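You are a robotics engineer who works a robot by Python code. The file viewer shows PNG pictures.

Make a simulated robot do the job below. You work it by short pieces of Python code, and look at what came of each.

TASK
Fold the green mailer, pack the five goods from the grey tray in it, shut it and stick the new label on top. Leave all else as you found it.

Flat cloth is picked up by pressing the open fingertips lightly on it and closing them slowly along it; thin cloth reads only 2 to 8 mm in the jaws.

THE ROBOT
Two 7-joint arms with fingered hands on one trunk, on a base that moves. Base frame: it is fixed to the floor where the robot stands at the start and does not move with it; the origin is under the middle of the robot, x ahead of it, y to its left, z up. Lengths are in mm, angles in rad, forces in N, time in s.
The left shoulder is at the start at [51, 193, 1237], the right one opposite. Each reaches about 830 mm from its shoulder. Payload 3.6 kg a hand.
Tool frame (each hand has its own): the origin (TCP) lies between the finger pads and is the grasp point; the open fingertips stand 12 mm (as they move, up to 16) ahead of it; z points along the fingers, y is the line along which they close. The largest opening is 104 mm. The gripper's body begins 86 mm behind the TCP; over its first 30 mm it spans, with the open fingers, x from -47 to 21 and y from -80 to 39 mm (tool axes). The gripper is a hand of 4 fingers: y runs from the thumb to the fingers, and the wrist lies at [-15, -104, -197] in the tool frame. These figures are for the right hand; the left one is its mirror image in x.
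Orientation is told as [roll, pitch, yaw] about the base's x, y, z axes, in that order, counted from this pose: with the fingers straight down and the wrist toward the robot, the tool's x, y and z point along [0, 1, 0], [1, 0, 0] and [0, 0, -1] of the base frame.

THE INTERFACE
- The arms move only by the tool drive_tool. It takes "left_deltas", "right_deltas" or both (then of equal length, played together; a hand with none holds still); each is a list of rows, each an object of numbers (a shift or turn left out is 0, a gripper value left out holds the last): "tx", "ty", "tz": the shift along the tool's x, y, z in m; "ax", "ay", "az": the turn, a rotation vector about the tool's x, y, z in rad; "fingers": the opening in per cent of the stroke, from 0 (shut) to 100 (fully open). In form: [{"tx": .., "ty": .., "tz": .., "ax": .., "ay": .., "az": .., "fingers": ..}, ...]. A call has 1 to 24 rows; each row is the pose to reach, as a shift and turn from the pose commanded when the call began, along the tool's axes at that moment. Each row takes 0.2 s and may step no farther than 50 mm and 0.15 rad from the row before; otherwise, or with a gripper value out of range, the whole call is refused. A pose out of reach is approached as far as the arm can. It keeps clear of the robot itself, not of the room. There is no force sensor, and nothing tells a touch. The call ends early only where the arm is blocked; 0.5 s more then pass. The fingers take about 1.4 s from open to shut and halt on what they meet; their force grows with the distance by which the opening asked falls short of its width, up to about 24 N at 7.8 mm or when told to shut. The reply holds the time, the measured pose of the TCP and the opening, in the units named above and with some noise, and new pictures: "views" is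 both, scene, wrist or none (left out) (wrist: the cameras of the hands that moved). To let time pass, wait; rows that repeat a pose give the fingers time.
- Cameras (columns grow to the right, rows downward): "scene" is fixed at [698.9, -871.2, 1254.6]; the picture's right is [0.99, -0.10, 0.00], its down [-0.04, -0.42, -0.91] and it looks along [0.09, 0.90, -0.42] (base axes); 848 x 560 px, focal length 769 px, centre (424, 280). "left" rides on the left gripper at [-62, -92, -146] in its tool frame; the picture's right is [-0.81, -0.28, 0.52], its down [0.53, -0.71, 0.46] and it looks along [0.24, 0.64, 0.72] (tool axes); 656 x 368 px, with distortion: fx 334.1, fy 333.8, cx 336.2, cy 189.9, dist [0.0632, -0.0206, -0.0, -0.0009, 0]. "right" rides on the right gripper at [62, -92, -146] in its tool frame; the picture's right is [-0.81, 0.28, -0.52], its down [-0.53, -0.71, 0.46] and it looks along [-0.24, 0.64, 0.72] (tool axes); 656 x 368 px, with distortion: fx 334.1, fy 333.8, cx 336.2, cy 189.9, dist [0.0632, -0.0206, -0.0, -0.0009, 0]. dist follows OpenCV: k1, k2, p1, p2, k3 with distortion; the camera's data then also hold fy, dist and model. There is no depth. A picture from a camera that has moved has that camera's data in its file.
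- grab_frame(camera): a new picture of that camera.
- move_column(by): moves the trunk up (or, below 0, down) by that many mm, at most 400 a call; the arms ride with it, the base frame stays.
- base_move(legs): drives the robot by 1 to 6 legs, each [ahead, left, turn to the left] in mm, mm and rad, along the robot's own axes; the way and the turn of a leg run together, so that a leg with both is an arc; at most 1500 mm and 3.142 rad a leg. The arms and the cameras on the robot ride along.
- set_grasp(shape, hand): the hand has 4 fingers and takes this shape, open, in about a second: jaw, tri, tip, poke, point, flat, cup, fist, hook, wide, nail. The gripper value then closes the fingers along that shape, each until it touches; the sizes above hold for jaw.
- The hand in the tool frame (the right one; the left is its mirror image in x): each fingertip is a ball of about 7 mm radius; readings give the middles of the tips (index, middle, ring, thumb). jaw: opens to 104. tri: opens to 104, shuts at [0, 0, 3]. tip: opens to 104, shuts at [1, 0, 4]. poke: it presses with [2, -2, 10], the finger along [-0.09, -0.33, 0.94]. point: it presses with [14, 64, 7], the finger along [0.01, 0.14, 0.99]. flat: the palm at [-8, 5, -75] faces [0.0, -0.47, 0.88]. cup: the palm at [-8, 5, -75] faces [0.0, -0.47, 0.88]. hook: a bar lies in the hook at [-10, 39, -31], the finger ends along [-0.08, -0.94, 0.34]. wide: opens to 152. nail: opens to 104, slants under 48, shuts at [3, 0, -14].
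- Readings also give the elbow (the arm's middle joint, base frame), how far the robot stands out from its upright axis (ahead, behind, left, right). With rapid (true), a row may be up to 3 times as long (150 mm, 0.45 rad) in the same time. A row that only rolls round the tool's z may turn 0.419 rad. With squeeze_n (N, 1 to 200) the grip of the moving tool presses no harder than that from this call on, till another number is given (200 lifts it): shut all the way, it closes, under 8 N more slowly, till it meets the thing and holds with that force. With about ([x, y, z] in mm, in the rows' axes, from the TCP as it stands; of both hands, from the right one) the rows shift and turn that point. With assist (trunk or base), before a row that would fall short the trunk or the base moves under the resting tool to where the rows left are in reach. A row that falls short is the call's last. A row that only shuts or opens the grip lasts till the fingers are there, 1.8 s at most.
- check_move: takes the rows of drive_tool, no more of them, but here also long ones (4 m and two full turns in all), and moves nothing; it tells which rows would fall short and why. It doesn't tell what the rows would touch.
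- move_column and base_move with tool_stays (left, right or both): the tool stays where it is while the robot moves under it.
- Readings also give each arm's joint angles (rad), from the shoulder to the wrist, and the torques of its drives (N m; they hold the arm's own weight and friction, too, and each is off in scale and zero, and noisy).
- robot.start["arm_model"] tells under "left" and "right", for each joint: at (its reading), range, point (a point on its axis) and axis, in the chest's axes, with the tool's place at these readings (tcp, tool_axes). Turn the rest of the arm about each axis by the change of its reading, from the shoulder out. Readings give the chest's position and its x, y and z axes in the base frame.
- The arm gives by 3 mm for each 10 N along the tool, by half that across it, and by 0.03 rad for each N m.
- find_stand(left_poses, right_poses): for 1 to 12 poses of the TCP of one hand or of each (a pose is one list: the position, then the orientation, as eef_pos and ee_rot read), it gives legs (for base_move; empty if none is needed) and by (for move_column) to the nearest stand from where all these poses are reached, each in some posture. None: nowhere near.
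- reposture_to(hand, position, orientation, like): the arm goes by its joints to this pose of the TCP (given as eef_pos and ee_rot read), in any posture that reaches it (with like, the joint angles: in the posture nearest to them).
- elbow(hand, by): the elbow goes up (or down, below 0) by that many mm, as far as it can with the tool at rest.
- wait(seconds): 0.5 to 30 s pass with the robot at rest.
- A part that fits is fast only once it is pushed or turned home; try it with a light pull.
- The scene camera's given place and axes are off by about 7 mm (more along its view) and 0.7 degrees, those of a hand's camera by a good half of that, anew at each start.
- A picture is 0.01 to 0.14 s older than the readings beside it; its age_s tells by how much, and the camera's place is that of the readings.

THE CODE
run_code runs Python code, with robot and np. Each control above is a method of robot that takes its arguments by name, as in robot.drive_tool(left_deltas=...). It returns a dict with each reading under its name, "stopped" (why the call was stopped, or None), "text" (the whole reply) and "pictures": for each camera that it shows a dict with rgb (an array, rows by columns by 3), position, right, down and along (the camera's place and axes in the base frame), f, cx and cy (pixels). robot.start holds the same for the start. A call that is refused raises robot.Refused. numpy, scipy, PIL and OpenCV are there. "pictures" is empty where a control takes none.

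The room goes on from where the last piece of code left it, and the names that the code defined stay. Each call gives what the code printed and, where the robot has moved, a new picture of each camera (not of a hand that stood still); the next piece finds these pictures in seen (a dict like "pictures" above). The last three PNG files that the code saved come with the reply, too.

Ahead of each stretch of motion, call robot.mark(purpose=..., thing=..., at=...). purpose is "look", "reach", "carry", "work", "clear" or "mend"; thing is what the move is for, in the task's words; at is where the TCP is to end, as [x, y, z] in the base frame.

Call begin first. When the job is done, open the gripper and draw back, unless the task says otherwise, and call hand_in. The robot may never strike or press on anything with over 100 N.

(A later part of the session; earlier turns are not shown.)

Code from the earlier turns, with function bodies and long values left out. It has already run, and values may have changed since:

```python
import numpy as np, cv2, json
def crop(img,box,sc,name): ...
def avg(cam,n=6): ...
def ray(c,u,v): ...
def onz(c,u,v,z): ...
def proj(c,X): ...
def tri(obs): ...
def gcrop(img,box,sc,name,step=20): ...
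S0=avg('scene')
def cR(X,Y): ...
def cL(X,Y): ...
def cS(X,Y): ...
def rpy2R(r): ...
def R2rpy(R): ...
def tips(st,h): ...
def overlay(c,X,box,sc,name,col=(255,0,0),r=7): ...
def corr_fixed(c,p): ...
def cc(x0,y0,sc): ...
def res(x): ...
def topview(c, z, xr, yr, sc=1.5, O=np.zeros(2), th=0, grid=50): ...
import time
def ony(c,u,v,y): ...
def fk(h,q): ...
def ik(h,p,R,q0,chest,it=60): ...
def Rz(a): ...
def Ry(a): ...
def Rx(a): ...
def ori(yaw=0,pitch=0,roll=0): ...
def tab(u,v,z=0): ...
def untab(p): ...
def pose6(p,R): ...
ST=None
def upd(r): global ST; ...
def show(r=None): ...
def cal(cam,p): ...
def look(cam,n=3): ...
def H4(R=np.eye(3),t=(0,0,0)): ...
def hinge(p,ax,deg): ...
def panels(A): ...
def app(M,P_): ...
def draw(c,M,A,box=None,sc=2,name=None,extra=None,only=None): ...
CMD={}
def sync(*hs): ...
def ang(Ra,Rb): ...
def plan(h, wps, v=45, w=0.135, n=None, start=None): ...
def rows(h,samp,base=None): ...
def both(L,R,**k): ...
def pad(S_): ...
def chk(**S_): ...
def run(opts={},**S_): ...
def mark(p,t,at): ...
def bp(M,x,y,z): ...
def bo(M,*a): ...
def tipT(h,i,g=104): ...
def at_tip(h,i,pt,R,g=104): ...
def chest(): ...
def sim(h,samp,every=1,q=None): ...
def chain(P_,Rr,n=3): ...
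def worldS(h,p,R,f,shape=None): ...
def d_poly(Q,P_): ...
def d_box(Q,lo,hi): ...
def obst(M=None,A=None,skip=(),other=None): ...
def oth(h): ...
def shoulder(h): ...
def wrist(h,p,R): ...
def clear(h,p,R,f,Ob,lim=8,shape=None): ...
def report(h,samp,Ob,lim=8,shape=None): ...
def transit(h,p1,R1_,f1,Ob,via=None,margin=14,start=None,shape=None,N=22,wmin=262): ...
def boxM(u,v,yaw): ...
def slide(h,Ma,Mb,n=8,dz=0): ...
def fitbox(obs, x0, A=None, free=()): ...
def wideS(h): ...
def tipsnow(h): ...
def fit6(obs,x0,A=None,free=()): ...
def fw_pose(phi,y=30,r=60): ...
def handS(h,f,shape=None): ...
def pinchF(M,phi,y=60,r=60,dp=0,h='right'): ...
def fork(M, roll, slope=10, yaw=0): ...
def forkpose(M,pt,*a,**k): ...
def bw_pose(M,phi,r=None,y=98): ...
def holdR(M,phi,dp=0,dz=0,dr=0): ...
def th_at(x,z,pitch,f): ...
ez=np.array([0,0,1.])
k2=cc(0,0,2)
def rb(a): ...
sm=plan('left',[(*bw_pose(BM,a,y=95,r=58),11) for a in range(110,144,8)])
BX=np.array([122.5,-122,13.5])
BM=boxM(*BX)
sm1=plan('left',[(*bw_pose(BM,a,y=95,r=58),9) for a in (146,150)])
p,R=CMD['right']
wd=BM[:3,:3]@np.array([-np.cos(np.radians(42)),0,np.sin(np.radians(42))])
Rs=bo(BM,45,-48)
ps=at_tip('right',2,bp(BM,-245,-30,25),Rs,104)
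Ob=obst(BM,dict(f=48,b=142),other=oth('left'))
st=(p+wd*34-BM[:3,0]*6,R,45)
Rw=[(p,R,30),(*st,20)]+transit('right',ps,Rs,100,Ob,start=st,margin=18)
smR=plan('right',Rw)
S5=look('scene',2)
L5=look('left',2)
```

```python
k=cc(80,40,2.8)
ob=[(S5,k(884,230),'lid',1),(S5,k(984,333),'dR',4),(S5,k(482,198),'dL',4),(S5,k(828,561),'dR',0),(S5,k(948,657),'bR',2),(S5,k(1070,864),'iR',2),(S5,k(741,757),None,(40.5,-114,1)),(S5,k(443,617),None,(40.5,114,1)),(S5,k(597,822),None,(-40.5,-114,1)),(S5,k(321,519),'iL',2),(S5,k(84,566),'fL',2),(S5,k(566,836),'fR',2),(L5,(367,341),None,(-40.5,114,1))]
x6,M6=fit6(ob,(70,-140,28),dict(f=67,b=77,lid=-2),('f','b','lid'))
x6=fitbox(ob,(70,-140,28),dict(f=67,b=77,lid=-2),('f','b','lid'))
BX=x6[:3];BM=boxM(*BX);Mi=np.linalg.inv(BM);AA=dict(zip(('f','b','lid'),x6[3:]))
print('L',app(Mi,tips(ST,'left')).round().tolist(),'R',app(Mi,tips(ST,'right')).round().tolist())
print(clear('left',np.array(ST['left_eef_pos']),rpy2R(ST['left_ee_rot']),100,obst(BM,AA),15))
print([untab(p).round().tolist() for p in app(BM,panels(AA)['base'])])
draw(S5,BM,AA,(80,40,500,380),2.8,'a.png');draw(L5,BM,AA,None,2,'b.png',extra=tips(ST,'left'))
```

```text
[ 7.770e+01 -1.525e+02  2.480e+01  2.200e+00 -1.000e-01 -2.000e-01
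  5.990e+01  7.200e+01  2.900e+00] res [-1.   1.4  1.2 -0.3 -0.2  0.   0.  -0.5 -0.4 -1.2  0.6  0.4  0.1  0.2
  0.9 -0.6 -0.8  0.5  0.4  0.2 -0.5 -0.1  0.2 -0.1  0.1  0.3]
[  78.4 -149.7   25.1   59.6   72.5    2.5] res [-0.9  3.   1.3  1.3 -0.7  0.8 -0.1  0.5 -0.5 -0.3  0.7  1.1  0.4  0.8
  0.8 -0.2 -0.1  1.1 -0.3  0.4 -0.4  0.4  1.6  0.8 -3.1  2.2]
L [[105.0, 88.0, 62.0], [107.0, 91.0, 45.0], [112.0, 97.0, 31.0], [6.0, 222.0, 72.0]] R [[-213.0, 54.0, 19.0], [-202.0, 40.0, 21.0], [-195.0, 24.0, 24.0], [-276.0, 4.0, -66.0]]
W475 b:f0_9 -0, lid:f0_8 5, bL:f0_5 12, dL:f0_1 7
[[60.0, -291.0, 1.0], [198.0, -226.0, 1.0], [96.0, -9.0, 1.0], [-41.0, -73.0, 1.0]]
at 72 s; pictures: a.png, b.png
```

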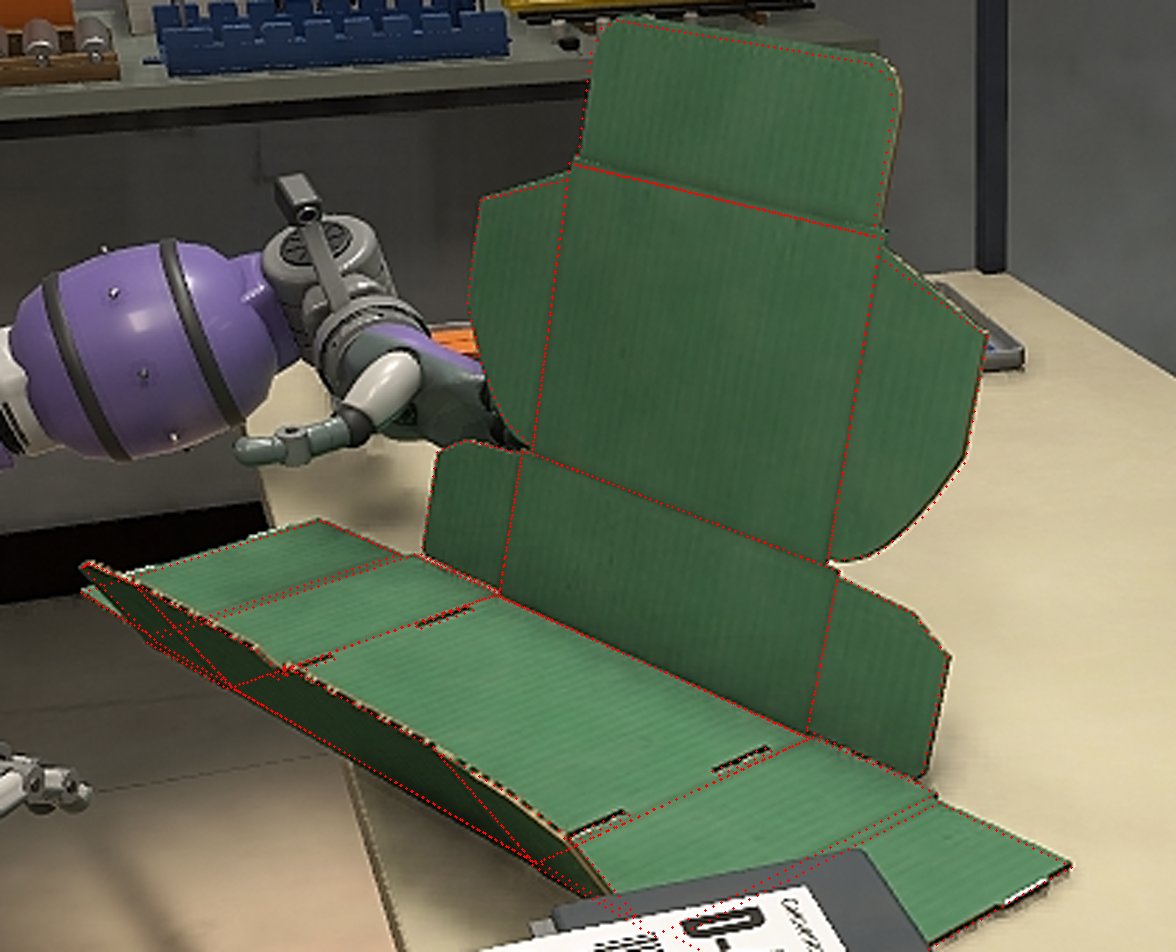

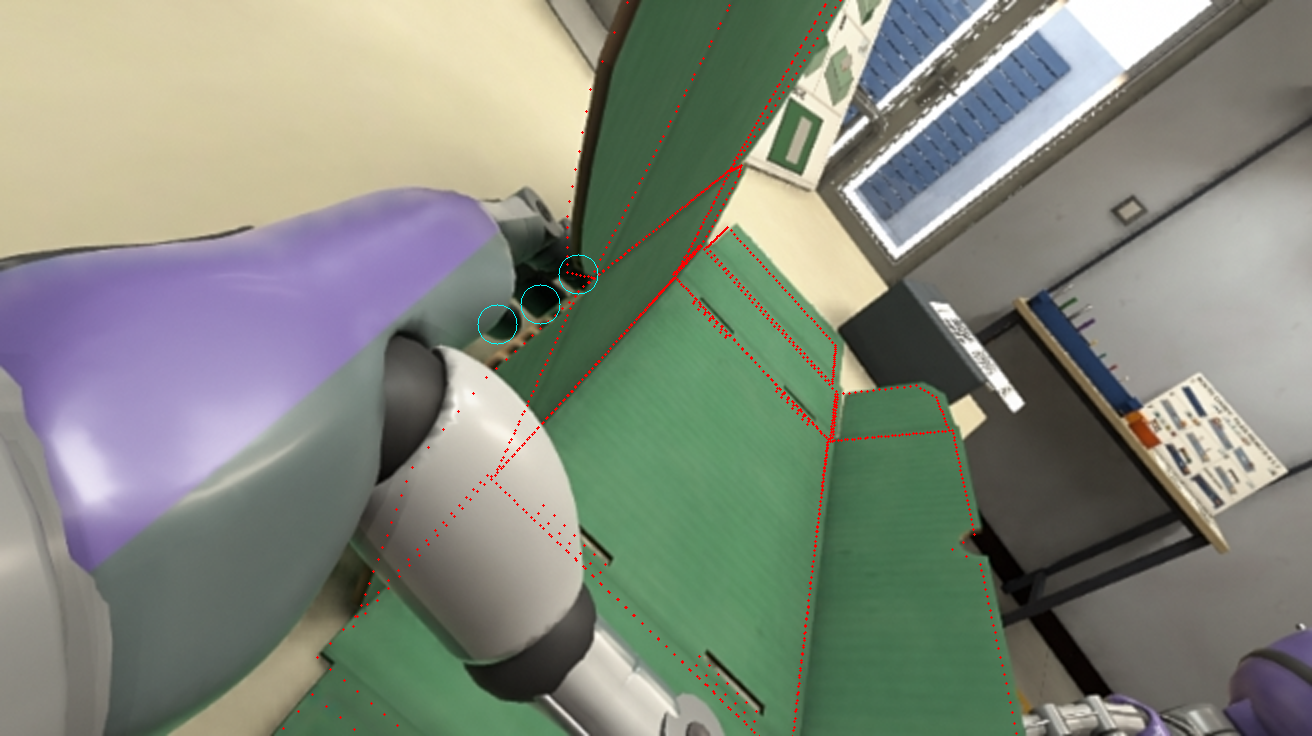

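```python
BX3=np.array([118,-126,14.]);BM3=boxM(*BX3)
def fw_pose(M,phi,y=50,r=58):
    a=np.radians(phi);pt=np.array([-76-r*np.cos(a)-9.8*np.sin(a),y,r*np.sin(a)-9.8*np.cos(a)])
    R=bo(M,np.interp(phi,[60,130],[14,2]),np.interp(phi,[60,100,160],[-30,-12,3]))
    return at_tip('right',1,bp(M,*pt),R),R,100
Rl=fork(BM3,30,15,0);pl=bp(BM3,91,101,20)-Rl@np.array([28,80,-14.])
print(clear('left',pl,Rl,100,obst(BM3,dict(f=60,b=75)),15),app(np.linalg.inv(BM3),worldS('left',pl,Rl,100)[0][[9,19,29,39]]).round().tolist())
p0,R0_,_=fw_pose(BM,52,y=60,r=56)
Ob=obst(BM,AA)
Rw=transit('right',p0-BM[:3,0]*8,R0_,100,Ob,margin=15,wmin=232)
n0=len(plan('right',Rw))
Rw+=[(*fw_pose(boxM(*(BX*(1-t)+BX3*t)),62+8*t,y=60),16) for t in (.2,.4,.6,.8,1)]+[(*fw_pose(BM3,a,y=58),12) for a in (80,90,100)]
smR=plan('right',Rw);smL=plan('left',[(pl+[0,0,8],Rl,100,18),(pl,Rl,100,10)]);smL=[(*CMD['left'],100)]*max(0,n0-len(smL)+1)+smL
chk(left=smL,right=smR);report('right',smR,obst(BM,AA,skip=('f',)));sim('right',smR,3)
```

```text
W524 table:f2_3 11, b:f2_9 1, bL:palm -11 [[109.0, 92.0, 47.0], [100.0, 94.0, 33.0], [91.0, 101.0, 20.0], [-2.0, 182.0, 131.0]]
right transit worst 0.0
12 rows: right hand would fall short: row 7, 8, 10, 11, 12 (row 7: joint 4 at its end (1 is at the shoulder); short by 16.0 mm and 0.052 rad; another posture of the arm reaches the last pose; with assist the robot looks for a place from which the rows are in reach)
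left fingertips at the last pose, as now bent (base frame): [[662.0, 202.0, 846.0], [652.0, 200.0, 832.0], [645.0, 203.0, 818.0], [520.0, 226.0, 930.0]]
right fingertips at the last pose, as now bent (base frame): [[507.0, 94.0, 859.0], [519.0, 81.0, 859.0], [529.0, 67.0, 863.0], [418.0, 19.0, 837.0]]
   1 [-141. -212.   -9.] W346 
   2 [-129. -197.   -0.] W298 
   3 [-116. -181.    9.] W251 
   4 [-104. -169.   16.] W224 
   5 [ -93. -159.   22.] W213 
   6 [ -83. -147.   25.] W203 
   7 [ -74. -134.   27.] W196 
   8 [ -64. -122.   29.] W192 
   9 [ -54. -109.   30.] W191 
   10 [ -46. -107.   38.] W182 
   11 [ -38. -103.   46.] W181 
   12 [-28. -99.  52.] W190 
  1 [ 1.21  1.48 -1.95  2.14 -2.21 -0.73  2.87] e0 m0.14 j7 elb [-326. -542.  300.] wr [-256. -390.   64.]
  4 [ 0.92  1.41 -1.49  2.49 -0.92 -0.59  1.73] e0 m0.02 j4 elb [-320. -537.  278.] wr [-242. -297.  137.]
  7 [ 0.89  1.2  -1.33  2.51 -0.49 -0.82  1.35] e12 m0.00 j4 elb [-296. -515.  223.] wr [-218. -246.  149.]
  10 [ 0.94  0.95 -1.21  2.51 -0.17 -1.15  1.12] e13 m0.00 j4 elb [-260. -473.  169.] wr [-188. -193.  177.]
  12 [ 1.1   0.81 -1.13  2.51  0.16 -1.41  1.03] e0 m0.01 j4 elb [-214. -441.  160.] wr [-157. -165.  223.]
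at 74 s; pictures: scene
```

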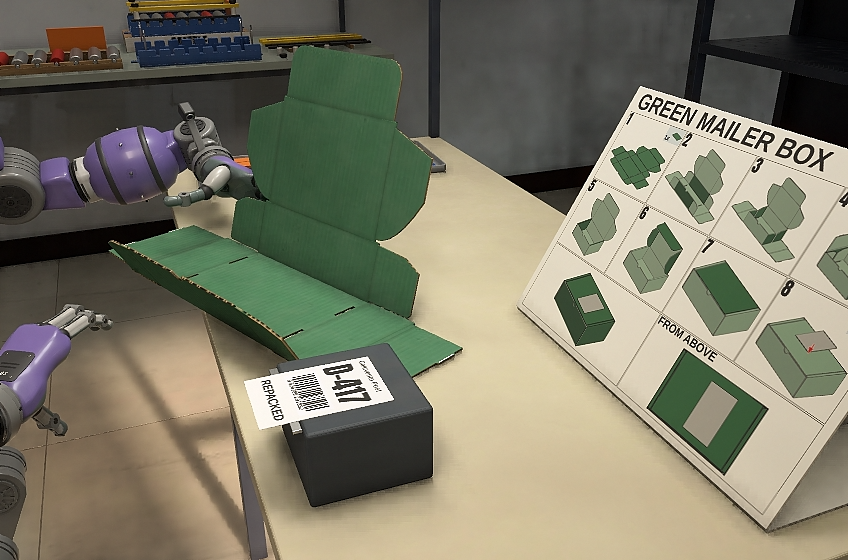

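```python
BX3=np.array([128,-122,14.]);BM3=boxM(*BX3)
def fw_pose(M,phi,y=50,r=58):
    a=np.radians(phi);pt=np.array([-76-r*np.cos(a)-9.8*np.sin(a),y,r*np.sin(a)-9.8*np.cos(a)])
    R=bo(M,np.interp(phi,[55,70],[2,0]),np.interp(phi,[55,95,130,160,178],[-44,-36,-20,-6,0]))
    return at_tip('right',1,bp(M,*pt),R),R,100
Rl=fork(BM3,24,15,-5);pl=bp(BM3,91,103,21)-Rl@np.array([28,80,-14.])
print(clear('left',pl,Rl,100,obst(BM3,dict(f=60,b=75)),15))
p0,R0_,_=fw_pose(BM,52,y=62,r=56)
Rw=transit('right',p0-BM[:3,0]*8,R0_,100,Ob,margin=15,wmin=240)
n0=len(plan('right',Rw))
Rw+=[(*fw_pose(boxM(*(BX*(1-t)+BX3*t)),62+8*t,y=62),16) for t in (.2,.4,.6,.8,1)]+[(*fw_pose(BM3,a,y=62),12) for a in (80,90,100)]
smR=plan('right',Rw);smL=plan('left',[(pl+[0,0,8],Rl,100,18),(pl,Rl,100,10)]);smL=[(*CMD['left'],100)]*max(0,n0-len(smL)+3)+smL
chk(left=smL,right=smR);report('right',smR,obst(BM,AA,skip=('f',)),12)
for a in (120,140,160,178): print(a,clear('right',*fw_pose(BM3,a,y=62),obst(BM3,dict(f=a,b=90),other=worldS('left',pl,Rl,100)),15))
```

```text
W555 table:f2_6 14, b:f2_9 1, bL:palm -3
right transit worst 0.0
13 rows: every row is in reach
left fingertips at the last pose, as now bent (base frame): [[667.0, 207.0, 849.0], [658.0, 207.0, 834.0], [653.0, 211.0, 819.0], [522.0, 243.0, 921.0]]
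right fingertips at the last pose, as now bent (base frame): [[516.0, 105.0, 859.0], [525.0, 91.0, 859.0], [532.0, 76.0, 863.0], [432.0, 51.0, 795.0]]
   1 [-143. -211.  -14.] W362 
   2 [-131. -194.   -9.] W331 
   3 [-120. -177.   -4.] W303 
   4 [-109. -160.    0.] W280 
   5 [ -98. -150.    6.] W267 
   6 [ -87. -140.   11.] W257 
   7 [ -76. -129.   13.] W253 
   8 [ -66. -117.   14.] W252 
   9 [ -55. -106.   15.] W253 
   10 [-44. -94.  16.] W256 
   11 [-34. -87.  20.] W254 
   12 [-24. -85.  26.] W244 fL:th_1 4
   13 [-13. -82.  30.] W234 fL:th_2 -6
120 W225 f:f1_9 2
140 W239 f:f1_9 2
160 W270 f:f1_9 2
178 W298 table:f1_9 6, base:f1_9 4, f:f1_9 2
at 77 s; pictures: scene
```

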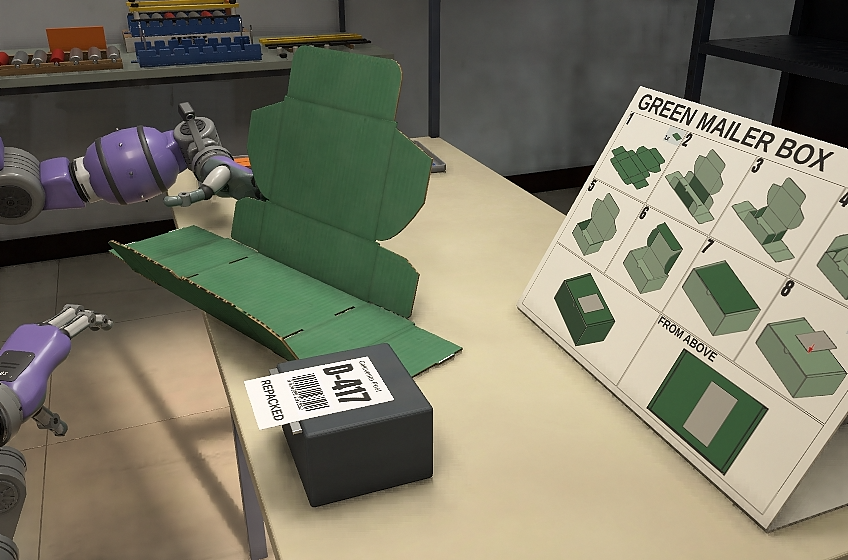

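```python
mark('work','green mailer',smR[-1][0])
run(left=smL,right=smR);time.sleep(.3)
S5=look('scene',2);L5=look('left',2);R5=look('right',2)
draw(S5,BM3,dict(f=100,b=75),(100,20,520,380),2.8,'a.png',extra=tips(ST,'left'));draw(L5,BM3,dict(f=100,b=75),None,2,'b.png',extra=tips(ST,'left'))
```

```text
left err [-0.1 -1.3 -1.4] ang 0.006 gap 152.2 q [ 1.15  0.23 -0.1   0.99  1.57 -1.53  0.48] elb [-150.  219.  124.]
right err [-0.  -1.4  0. ] ang 0.010 gap 95.3 q [ 1.27  0.77 -1.73  2.37 -0.6  -1.43  1.57] elb [-189. -433.  172.]
at 81 s; pictures: scene, right, left, a.png, b.png
```

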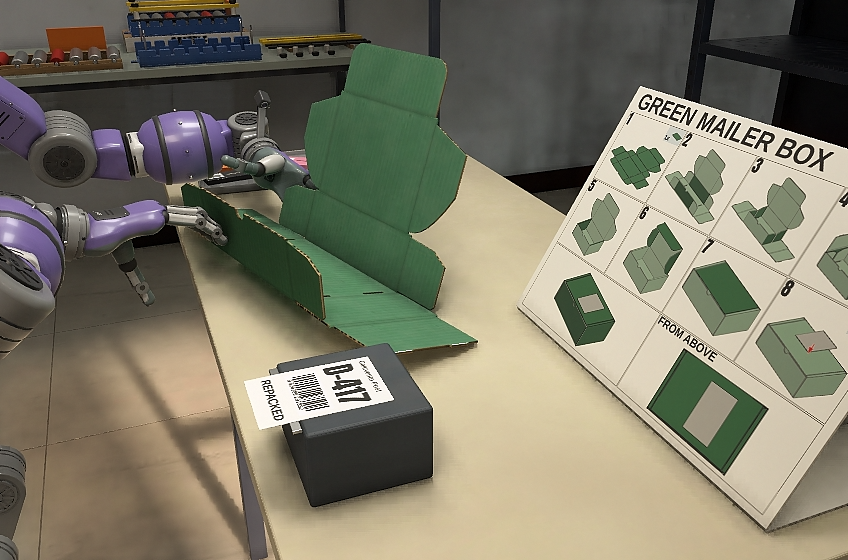

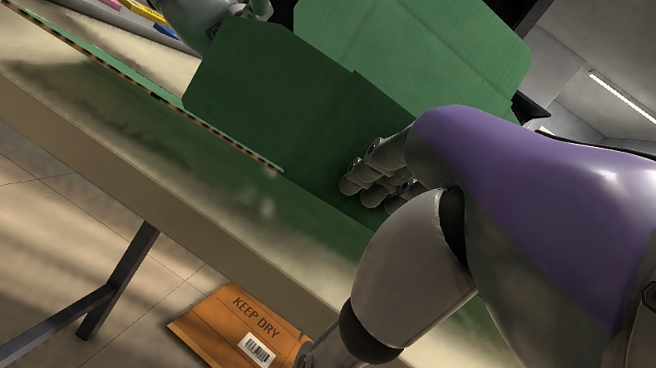

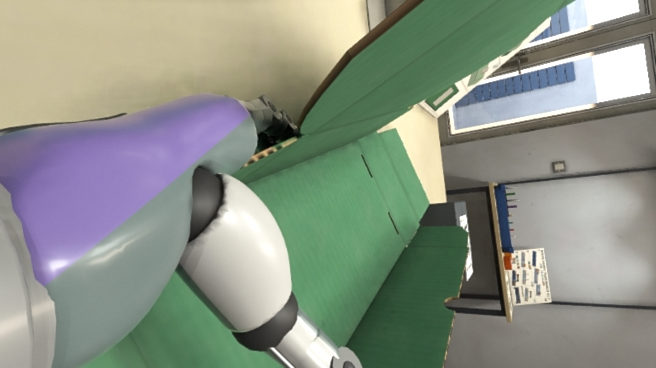

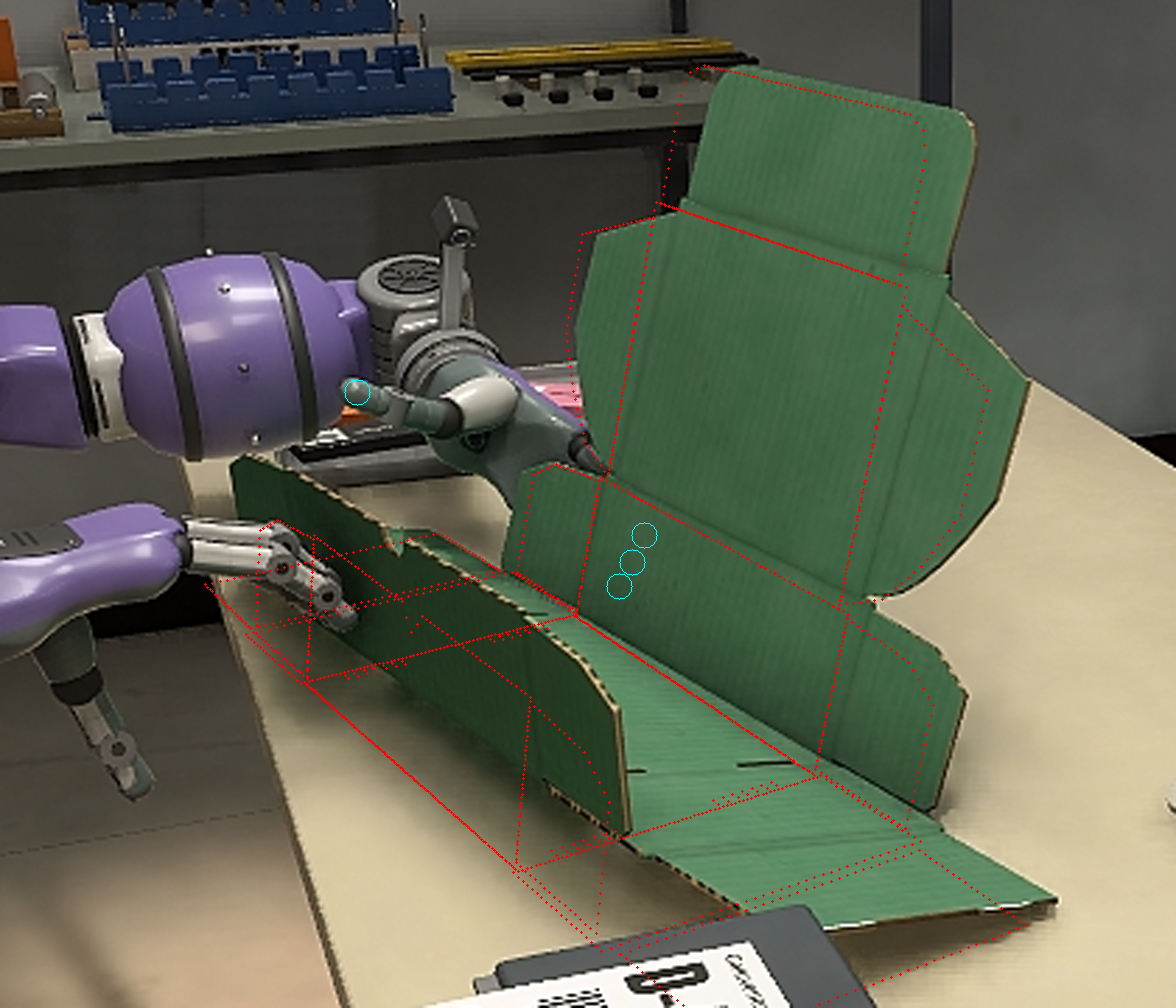

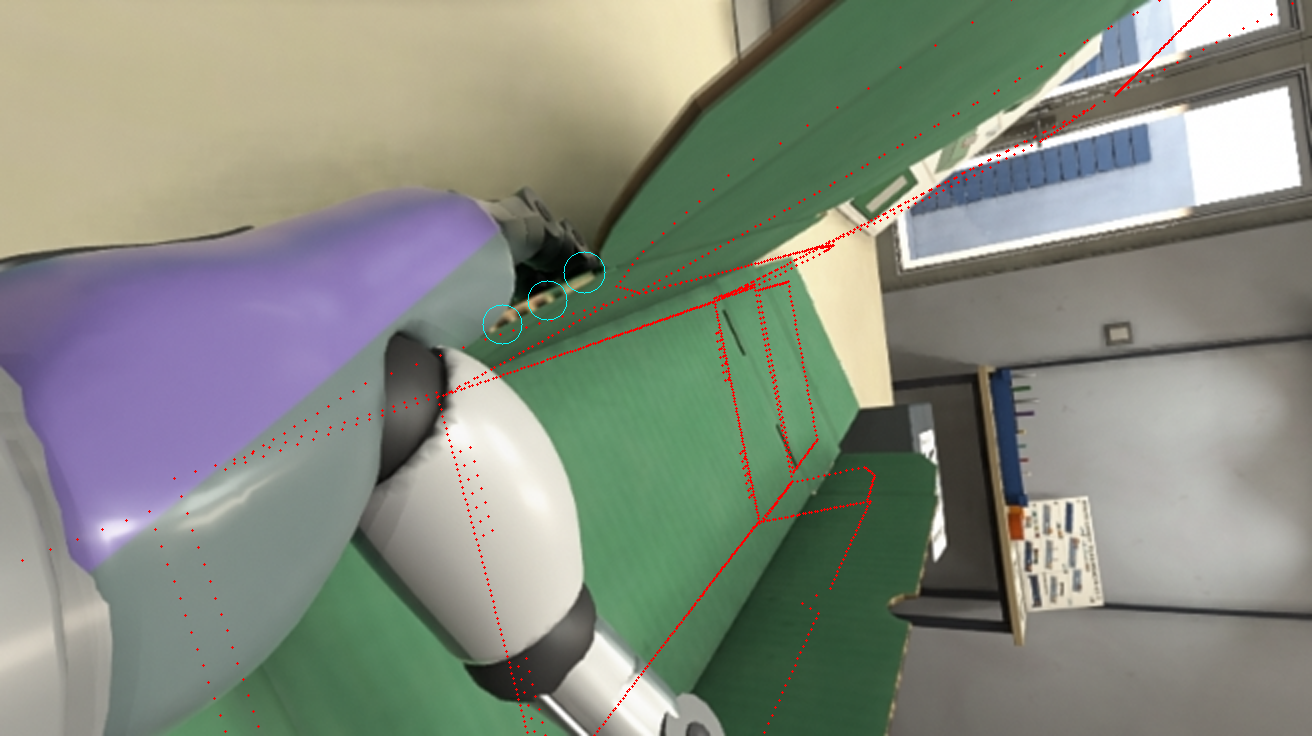

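```python
k=cc(100,20,2.8)
ob=[(S5,k(946,275),'lid',1),(S5,k(1029,381),'dR',4),(S5,k(596,237),'dL',4),(S5,k(870,598),'dR',0),(S5,k(967,697),'bR',2),(S5,k(1056,901),'iR',2),(S5,k(765,763),None,(40.5,-114,1)),(S5,k(616,710),'fR',2),(S5,k(628,830),'fR',1),(S5,k(232,464),'fL',2),(S5,k(941,829),'oR',2),(L5,k2(734,333),None,(40.5,-114,1)),(L5,k2(788,447),None,(-40.5,-114,1))]
x6,M6=fit6(ob,BX3,dict(f=75,b=84,lid=2),('f','b','lid'))
bc=untab(bp(M6,76,0,0));yw=x6[2]
BX=np.array([bc[0]-76*np.cos(np.radians(yw)),bc[1]-76*np.sin(np.radians(yw)),yw]);BM=boxM(*BX);Mi=np.linalg.inv(BM);print(BX,app(Mi,tips(ST,'right')).round().tolist(),app(Mi,tips(ST,'left')).round().tolist())
p,R=CMD['right'];ex=BM[:3,0]
p1,R1_=pinchF(BM,63,y=60,r=58,dp=0)
st=(p-ex*42+ez*8,R,100)
Ob=obst(BM,dict(f=61,b=72),other=oth('left'))
Rw=[(*st,16)]+transit('right',p1-R1_[:,2]*24,R1_,48,Ob,start=st,via=(0,0,50),margin=12,wmin=215)+[(p1,R1_,42,18)]
sm=plan('right',Rw,v=35);chk(right=sm);report('right',sm,Ob)
```

```text
[ 137.3 -119.7   16.    20.2   14.6   -0.3   70.5   83.     4.7] res [-1.3  2.8 -0.1  0.1  1.1 -0.3  0.  -1.  -0.2 -1.8  0.1  0.6  0.4 -0.4
 -0.6 -1.1  2.1  1.5  0.1 -0.3  0.6 -0.7 -0.1  1.2  0.2  1.1]
[ 134.93800434 -120.39693989   16.047478  ] [[-84.0, 80.0, 59.0], [-82.0, 63.0, 60.0], [-84.0, 46.0, 64.0], [-181.0, 78.0, -5.0]] [[102.0, 87.0, 48.0], [96.0, 91.0, 34.0], [92.0, 98.0, 19.0], [-3.0, 195.0, 120.0]]
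right transit worst 0.2
9 rows: every row is in reach
right fingertips at the last pose, as now bent (base frame): [[551.0, 109.0, 875.0], [561.0, 96.0, 875.0], [570.0, 80.0, 879.0], [465.0, 47.0, 823.0]]
   1 [-27. -86.  33.] W227 f:f2_7 3
   2 [-40. -90.  36.] W218 f:f2_9 -6
   3 [-54. -94.  38.] W210 f:f1_9 1
   4 [-60. -88.  50.] W220 
   5 [-33. -82.  63.] W215 
   6 [ -3. -78.  58.] W225 
   7 [ 10. -87.  60.] W216 
   8 [ 13. -93.  67.] W208 
   9 [ 20. -91.  53.] W223
at 82 s; pictures: scene, right
```

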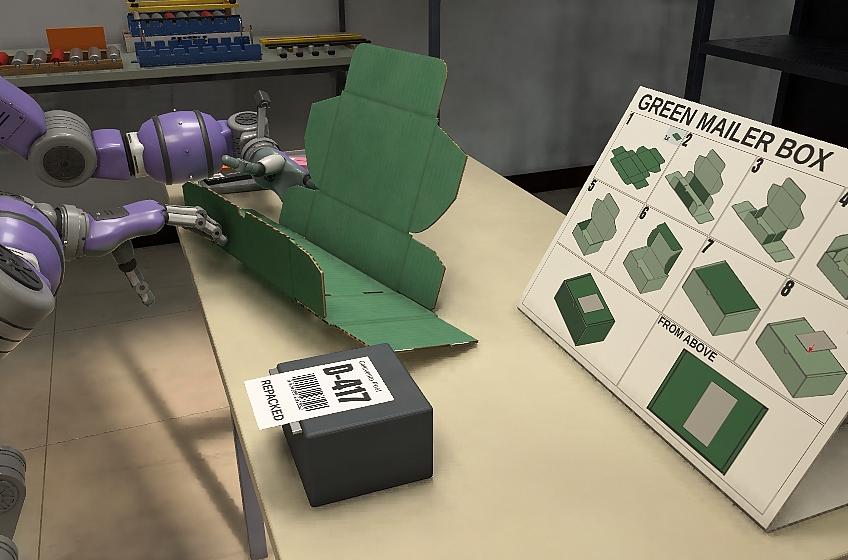

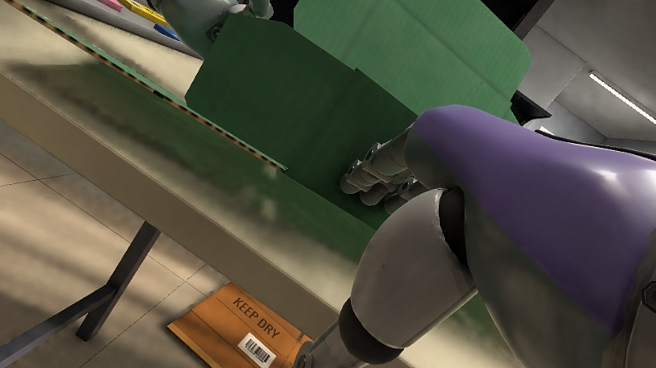

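```python
mark('reach','green mailer',p1)
run(right=plan('right',Rw,v=30));time.sleep(.4)
S5=look('scene',2);L5=look('left',2);R5=look('right',2)
draw(S5,BM,dict(f=61,b=70,lid=3),(100,20,520,380),2.8,'a.png',extra=tips(ST,'right'));draw(R5,BM,dict(f=61,b=70),None,2,'b.png',extra=tips(ST,'right'))
```

```text
right err [-1.1 -2.6 -1.2] ang 0.007 gap 44.3 q [ 1.41  0.82 -1.6   2.38 -0.24 -1.32  1.47] elb [-174. -446.  204.]
at 84 s; pictures: scene, right, a.png, b.png
```

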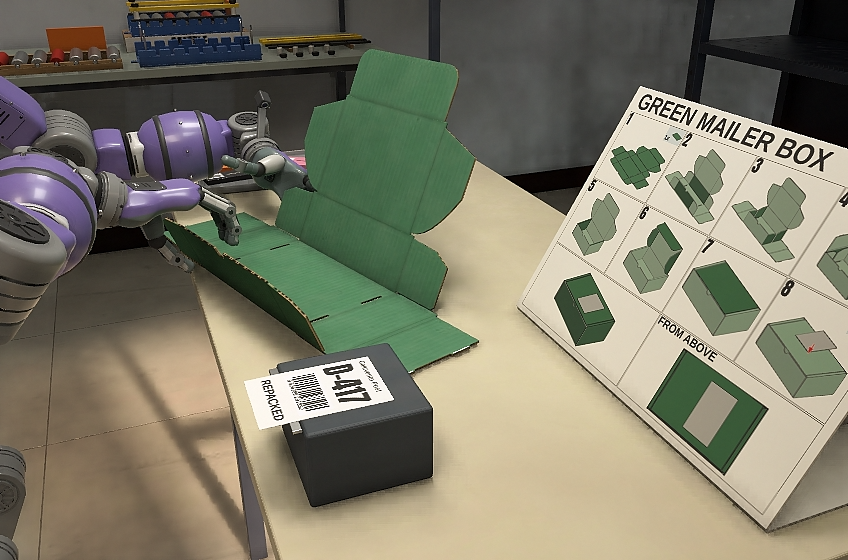

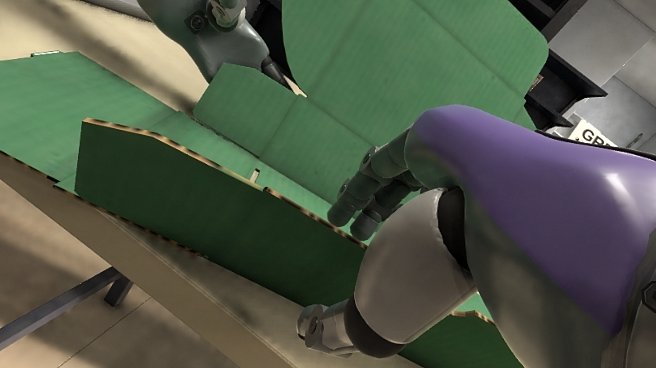

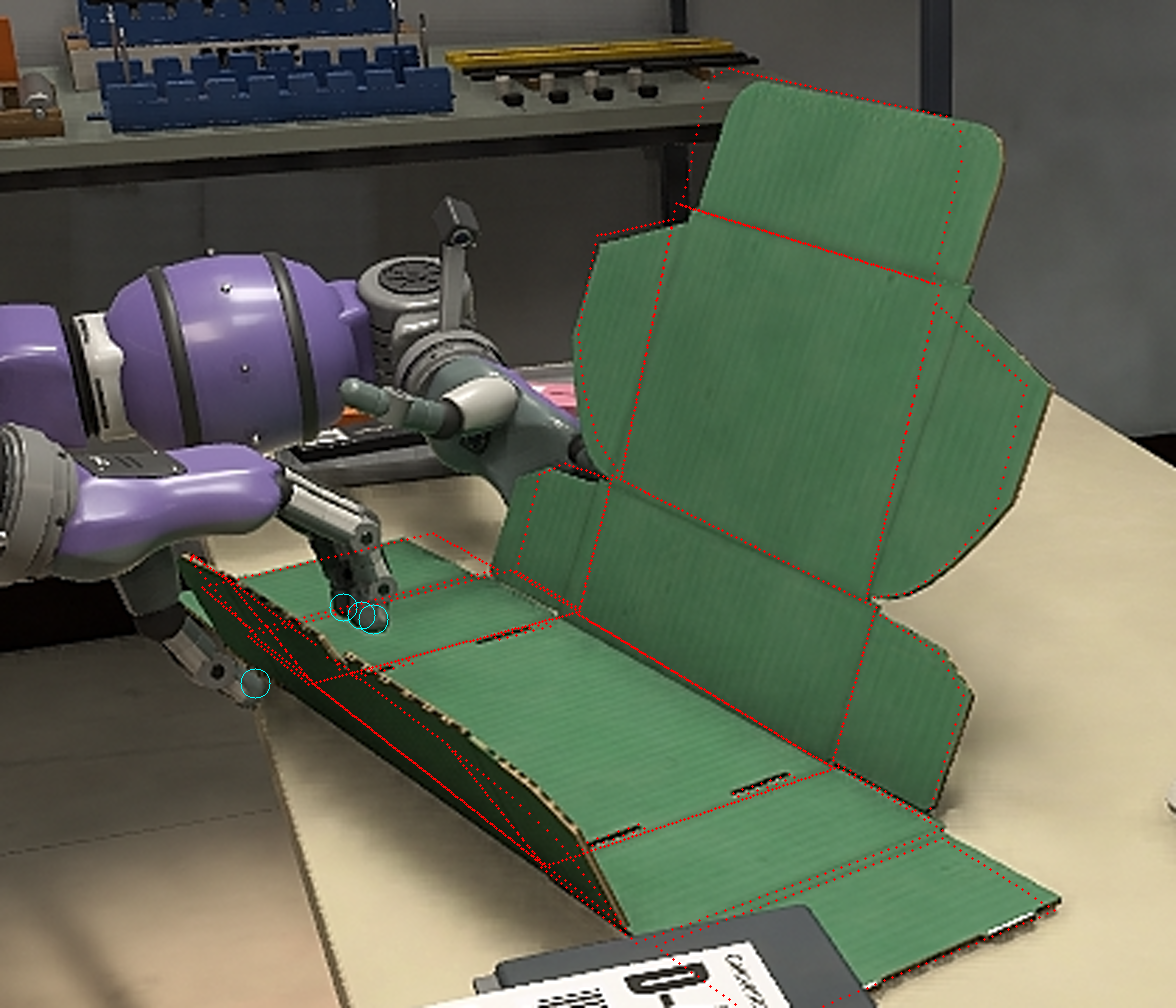

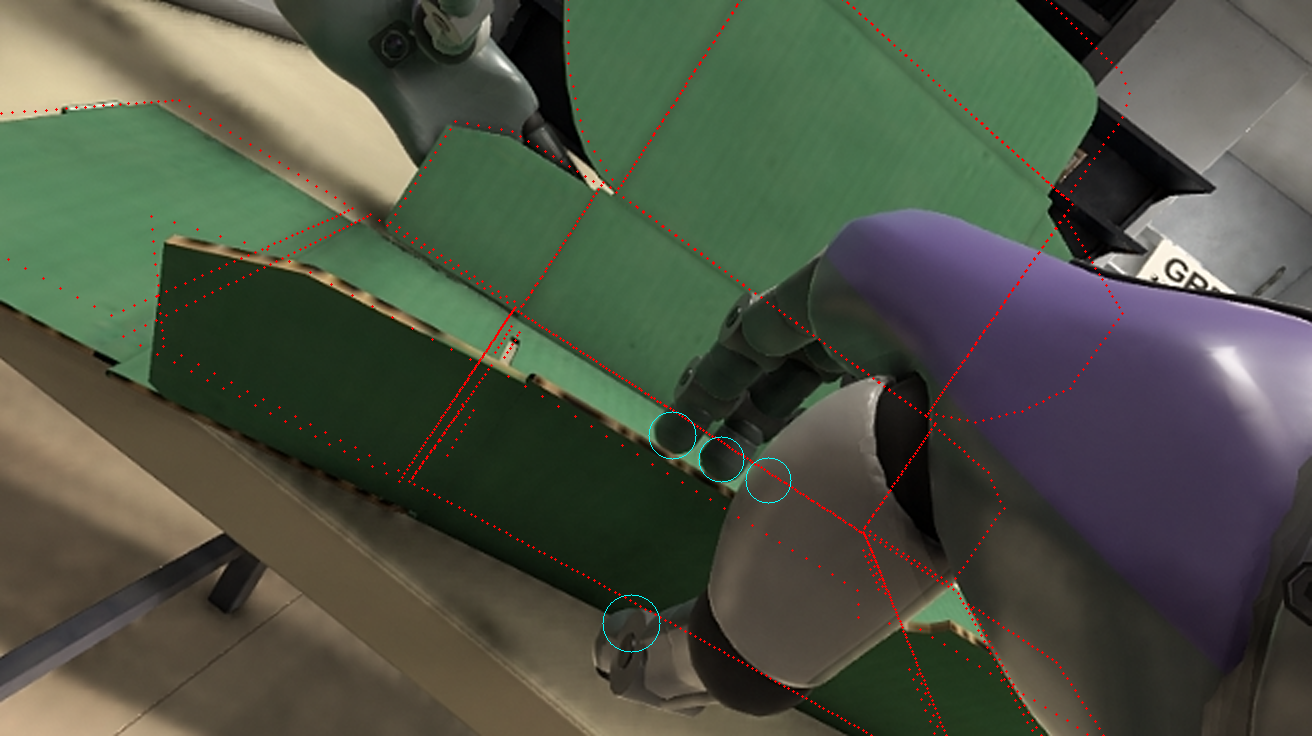

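```python
from scipy.optimize import minimize
def green(im):
    f=im.astype(np.float32)+2;return (f[...,1]>1.3*f[...,0])&(f[...,1]>1.15*f[...,2])&(f[...,1]>16)
BG=S0['rgb'].astype(np.float32);BGbad=cv2.dilate(green(S0['rgb']).astype(np.uint8),np.ones((9,9)))>0;BGbad[:215,:175]=True
def bgmask(im):
    f=im.astype(np.float32);same=(np.abs(f-BG).max(2)<22)&~BGbad
    beige=(f[...,0]>60)&(f[...,0]>1.2*f[...,2])&(f[...,1]<1.02*f[...,0])&(f[...,1]>0.75*f[...,0])
    return (same|beige)&~green(im)
def sil(c,M,A,box,sc=2):
    x0,y0,x1,y1=box;im=np.zeros(((y1-y0)*sc,(x1-x0)*sc),np.uint8)
    for n,P_ in panels(A).items():
        if n[0]=='s': continue
        uv=(proj(c,app(M,P_))-[x0,y0]+.5)*sc-.5
        cv2.fillPoly(im,[np.round(uv*16).astype(np.int32)],255,cv2.LINE_8,4)
    return cv2.resize(im,None,fx=1/sc,fy=1/sc,interpolation=cv2.INTER_AREA).astype(np.float32)/255
def autofit(c,BX0,A,free,box=(60,0,560,420),pose=True):
    x0,y0,x1,y1=box;g=green(c['rgb']);b=bgmask(c['rgb'])
    g=cv2.morphologyEx(g.astype(np.uint8),cv2.MORPH_CLOSE,np.ones((3,3)))>0
    Wt=(b.astype(np.float32)-g.astype(np.float32))[y0:y1,x0:x1]
    x=np.r_[BX0 if pose else [],[A.get(k,0) for k in free]].astype(float);n=3 if pose else 0
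    def cost(x): return float((sil(c,boxM(*(x[:3] if pose else BX0)),{**A,**dict(zip(free,x[n:]))},box,3)*Wt).sum())
    sc_=np.r_[[3,3,1][:n],[2]*len(free)]
    for mul in (2,.6):
        so=minimize(cost,x,method='Nelder-Mead',options=dict(initial_simplex=np.r_[[x],x+np.diag(sc_*mul)],xatol=.15,fatol=1,maxfev=450));x=so.x
    A={**A,**dict(zip(free,x[n:]))};BXn=x[:3] if pose else np.array(BX0)
    print('fit',np.round(BXn,1),{k:round(float(A[k]),1) for k in free});return BXn,A
t0=time.time()
BX,AA=autofit(S5,BX,dict(f=66,b=68,lid=2,iR=3),('f','b','lid'));BM=boxM(*BX);Mi=np.linalg.inv(BM);print(time.time()-t0)
draw(S5,BM,AA,(100,20,520,380),2.8,'a.png',extra=tips(ST,'right'));draw(R5,BM,AA,None,2,'b.png',extra=tips(ST,'right'))
print(app(Mi,tips(ST,'right')).round().tolist(),app(Mi,tips(ST,'left')).round().tolist())
```

```text
fit [ 129.2 -122.    18.9] {'f': 66.9, 'b': 64.5, 'lid': 1.8}
2.0591683387756348
[[-68.0, 67.0, 60.0], [-68.0, 50.0, 61.0], [-69.0, 34.0, 64.0], [-118.0, 64.0, 36.0]] [[109.0, 83.0, 48.0], [103.0, 87.0, 33.0], [101.0, 94.0, 18.0], [12.0, 196.0, 120.0]]
at 84 s; pictures: a.png, b.png
```

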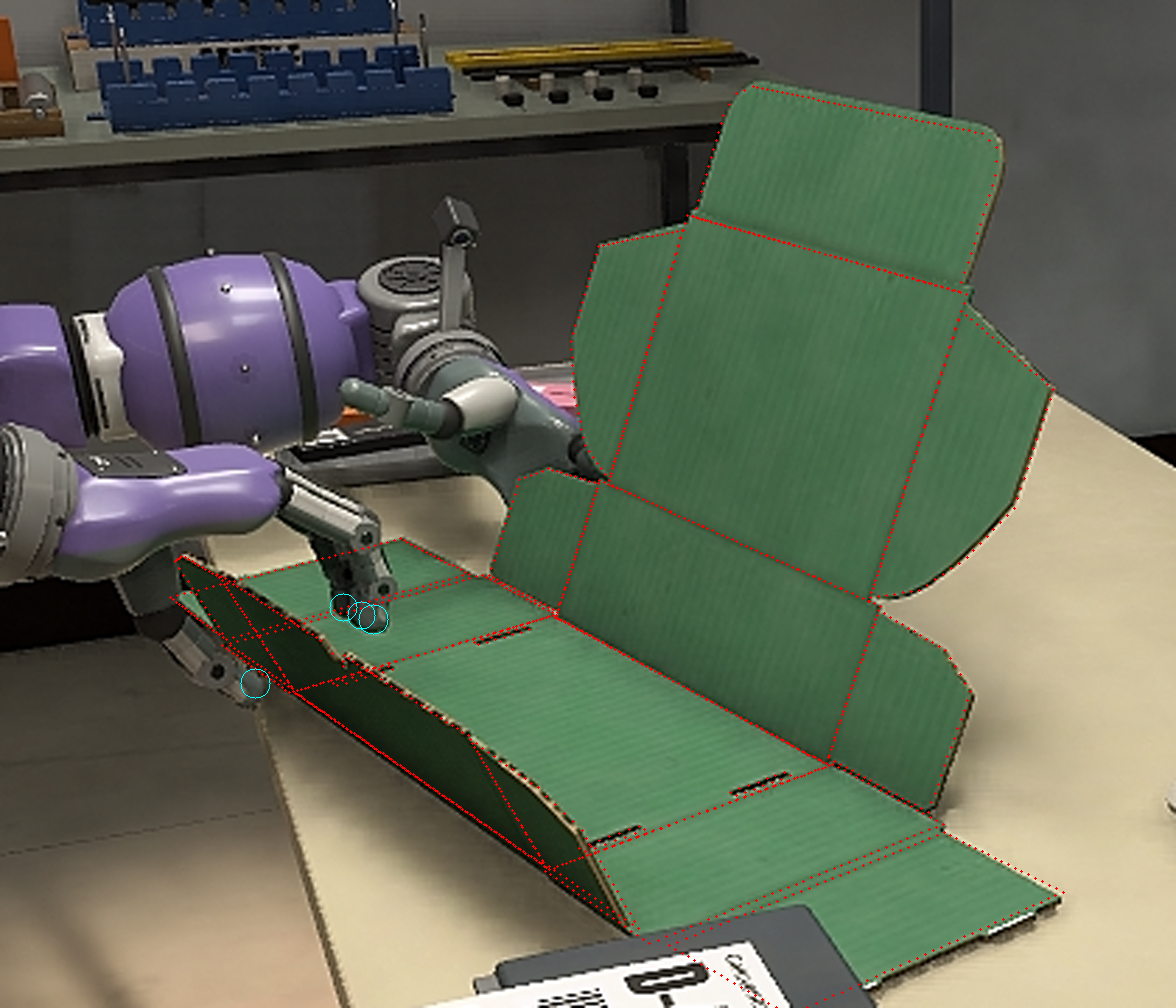

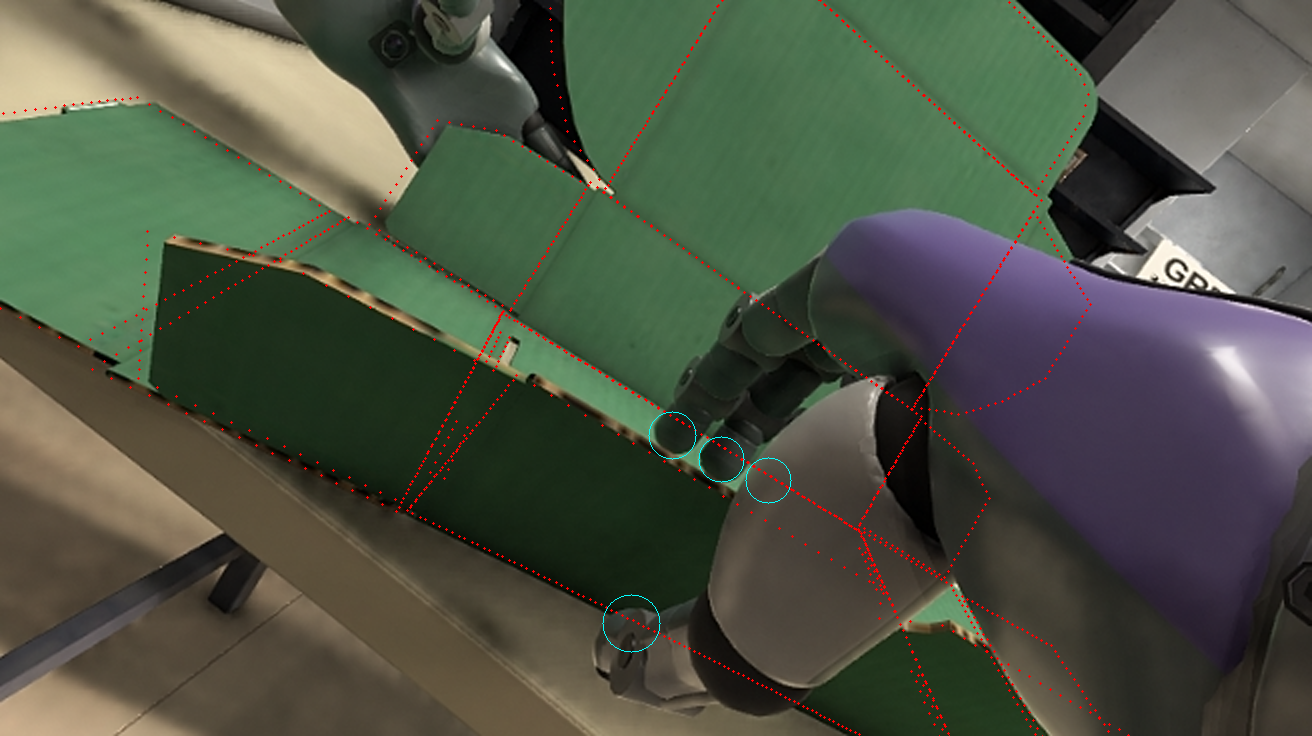

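```python
def thw(M,phi,y=78,r=58,f=38):
    a=np.radians(phi);pt=np.array([-76-r*np.cos(a)-9.5*np.sin(a),y,r*np.sin(a)-9.5*np.cos(a)])
    R=bo(M,0,np.interp(phi,[65,110,150],[-24,-4,3]))
    return at_tip('right',3,bp(M,*pt),R,f*1.04),R,f
BMs=BM@H4(t=(12,-3,0))
Rw=[(*thw(BM,62,y=70,r=63),14),(*thw(BMs,70,y=76,r=61),10)]+[(*thw(BMs,a,r=np.interp(a,[70,110],[61,57])),10) for a in range(80,141,10)]
sm=plan('right',Rw);chk(right=sm)
for a in (110,140,160,178): print(a,clear('right',*thw(BMs,a),obst(BMs,dict(f=a,b=88),other=oth('left')),15))
mark('work','green mailer',sm[-1][0])
run(right=sm);time.sleep(.3)
S5=look('scene',2);L5=look('left',2)
BX,AA=autofit(S5,BX+[11,2,0],dict(f=135,b=80,lid=2,iR=3),('f','b','lid'));BM=boxM(*BX);Mi=np.linalg.inv(BM)
draw(S5,BM,AA,(100,20,520,380),2.8,'a.png',extra=tips(ST,'right'));draw(L5,BM,AA,None,2,'b.png',extra=tips(ST,'right'))
```

```text
11 rows: every row is in reach
right fingertips at the last pose, as now bent (base frame): [[601.0, 158.0, 842.0], [611.0, 145.0, 842.0], [621.0, 132.0, 845.0], [560.0, 123.0, 844.0]]
110 W319 f:th_9 1
140 W368 f:th_9 1
160 W390 f:th_9 1
178 W400 table:f1_9 1, base:f1_9 -1, f:th_9 1, b:f1_3 9, other:f0_3 12
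right err [ 0. -1.  0.] ang 0.007 gap 40.3 q [ 1.75  0.53 -1.5   1.85  0.72 -1.23  1.07] elb [ -84. -366.  261.]
fit [ 141.  -115.    17.4] {'f': 135.4, 'b': 80.6, 'lid': 1.5}
at 87 s; pictures: scene, right, a.png, b.png
```

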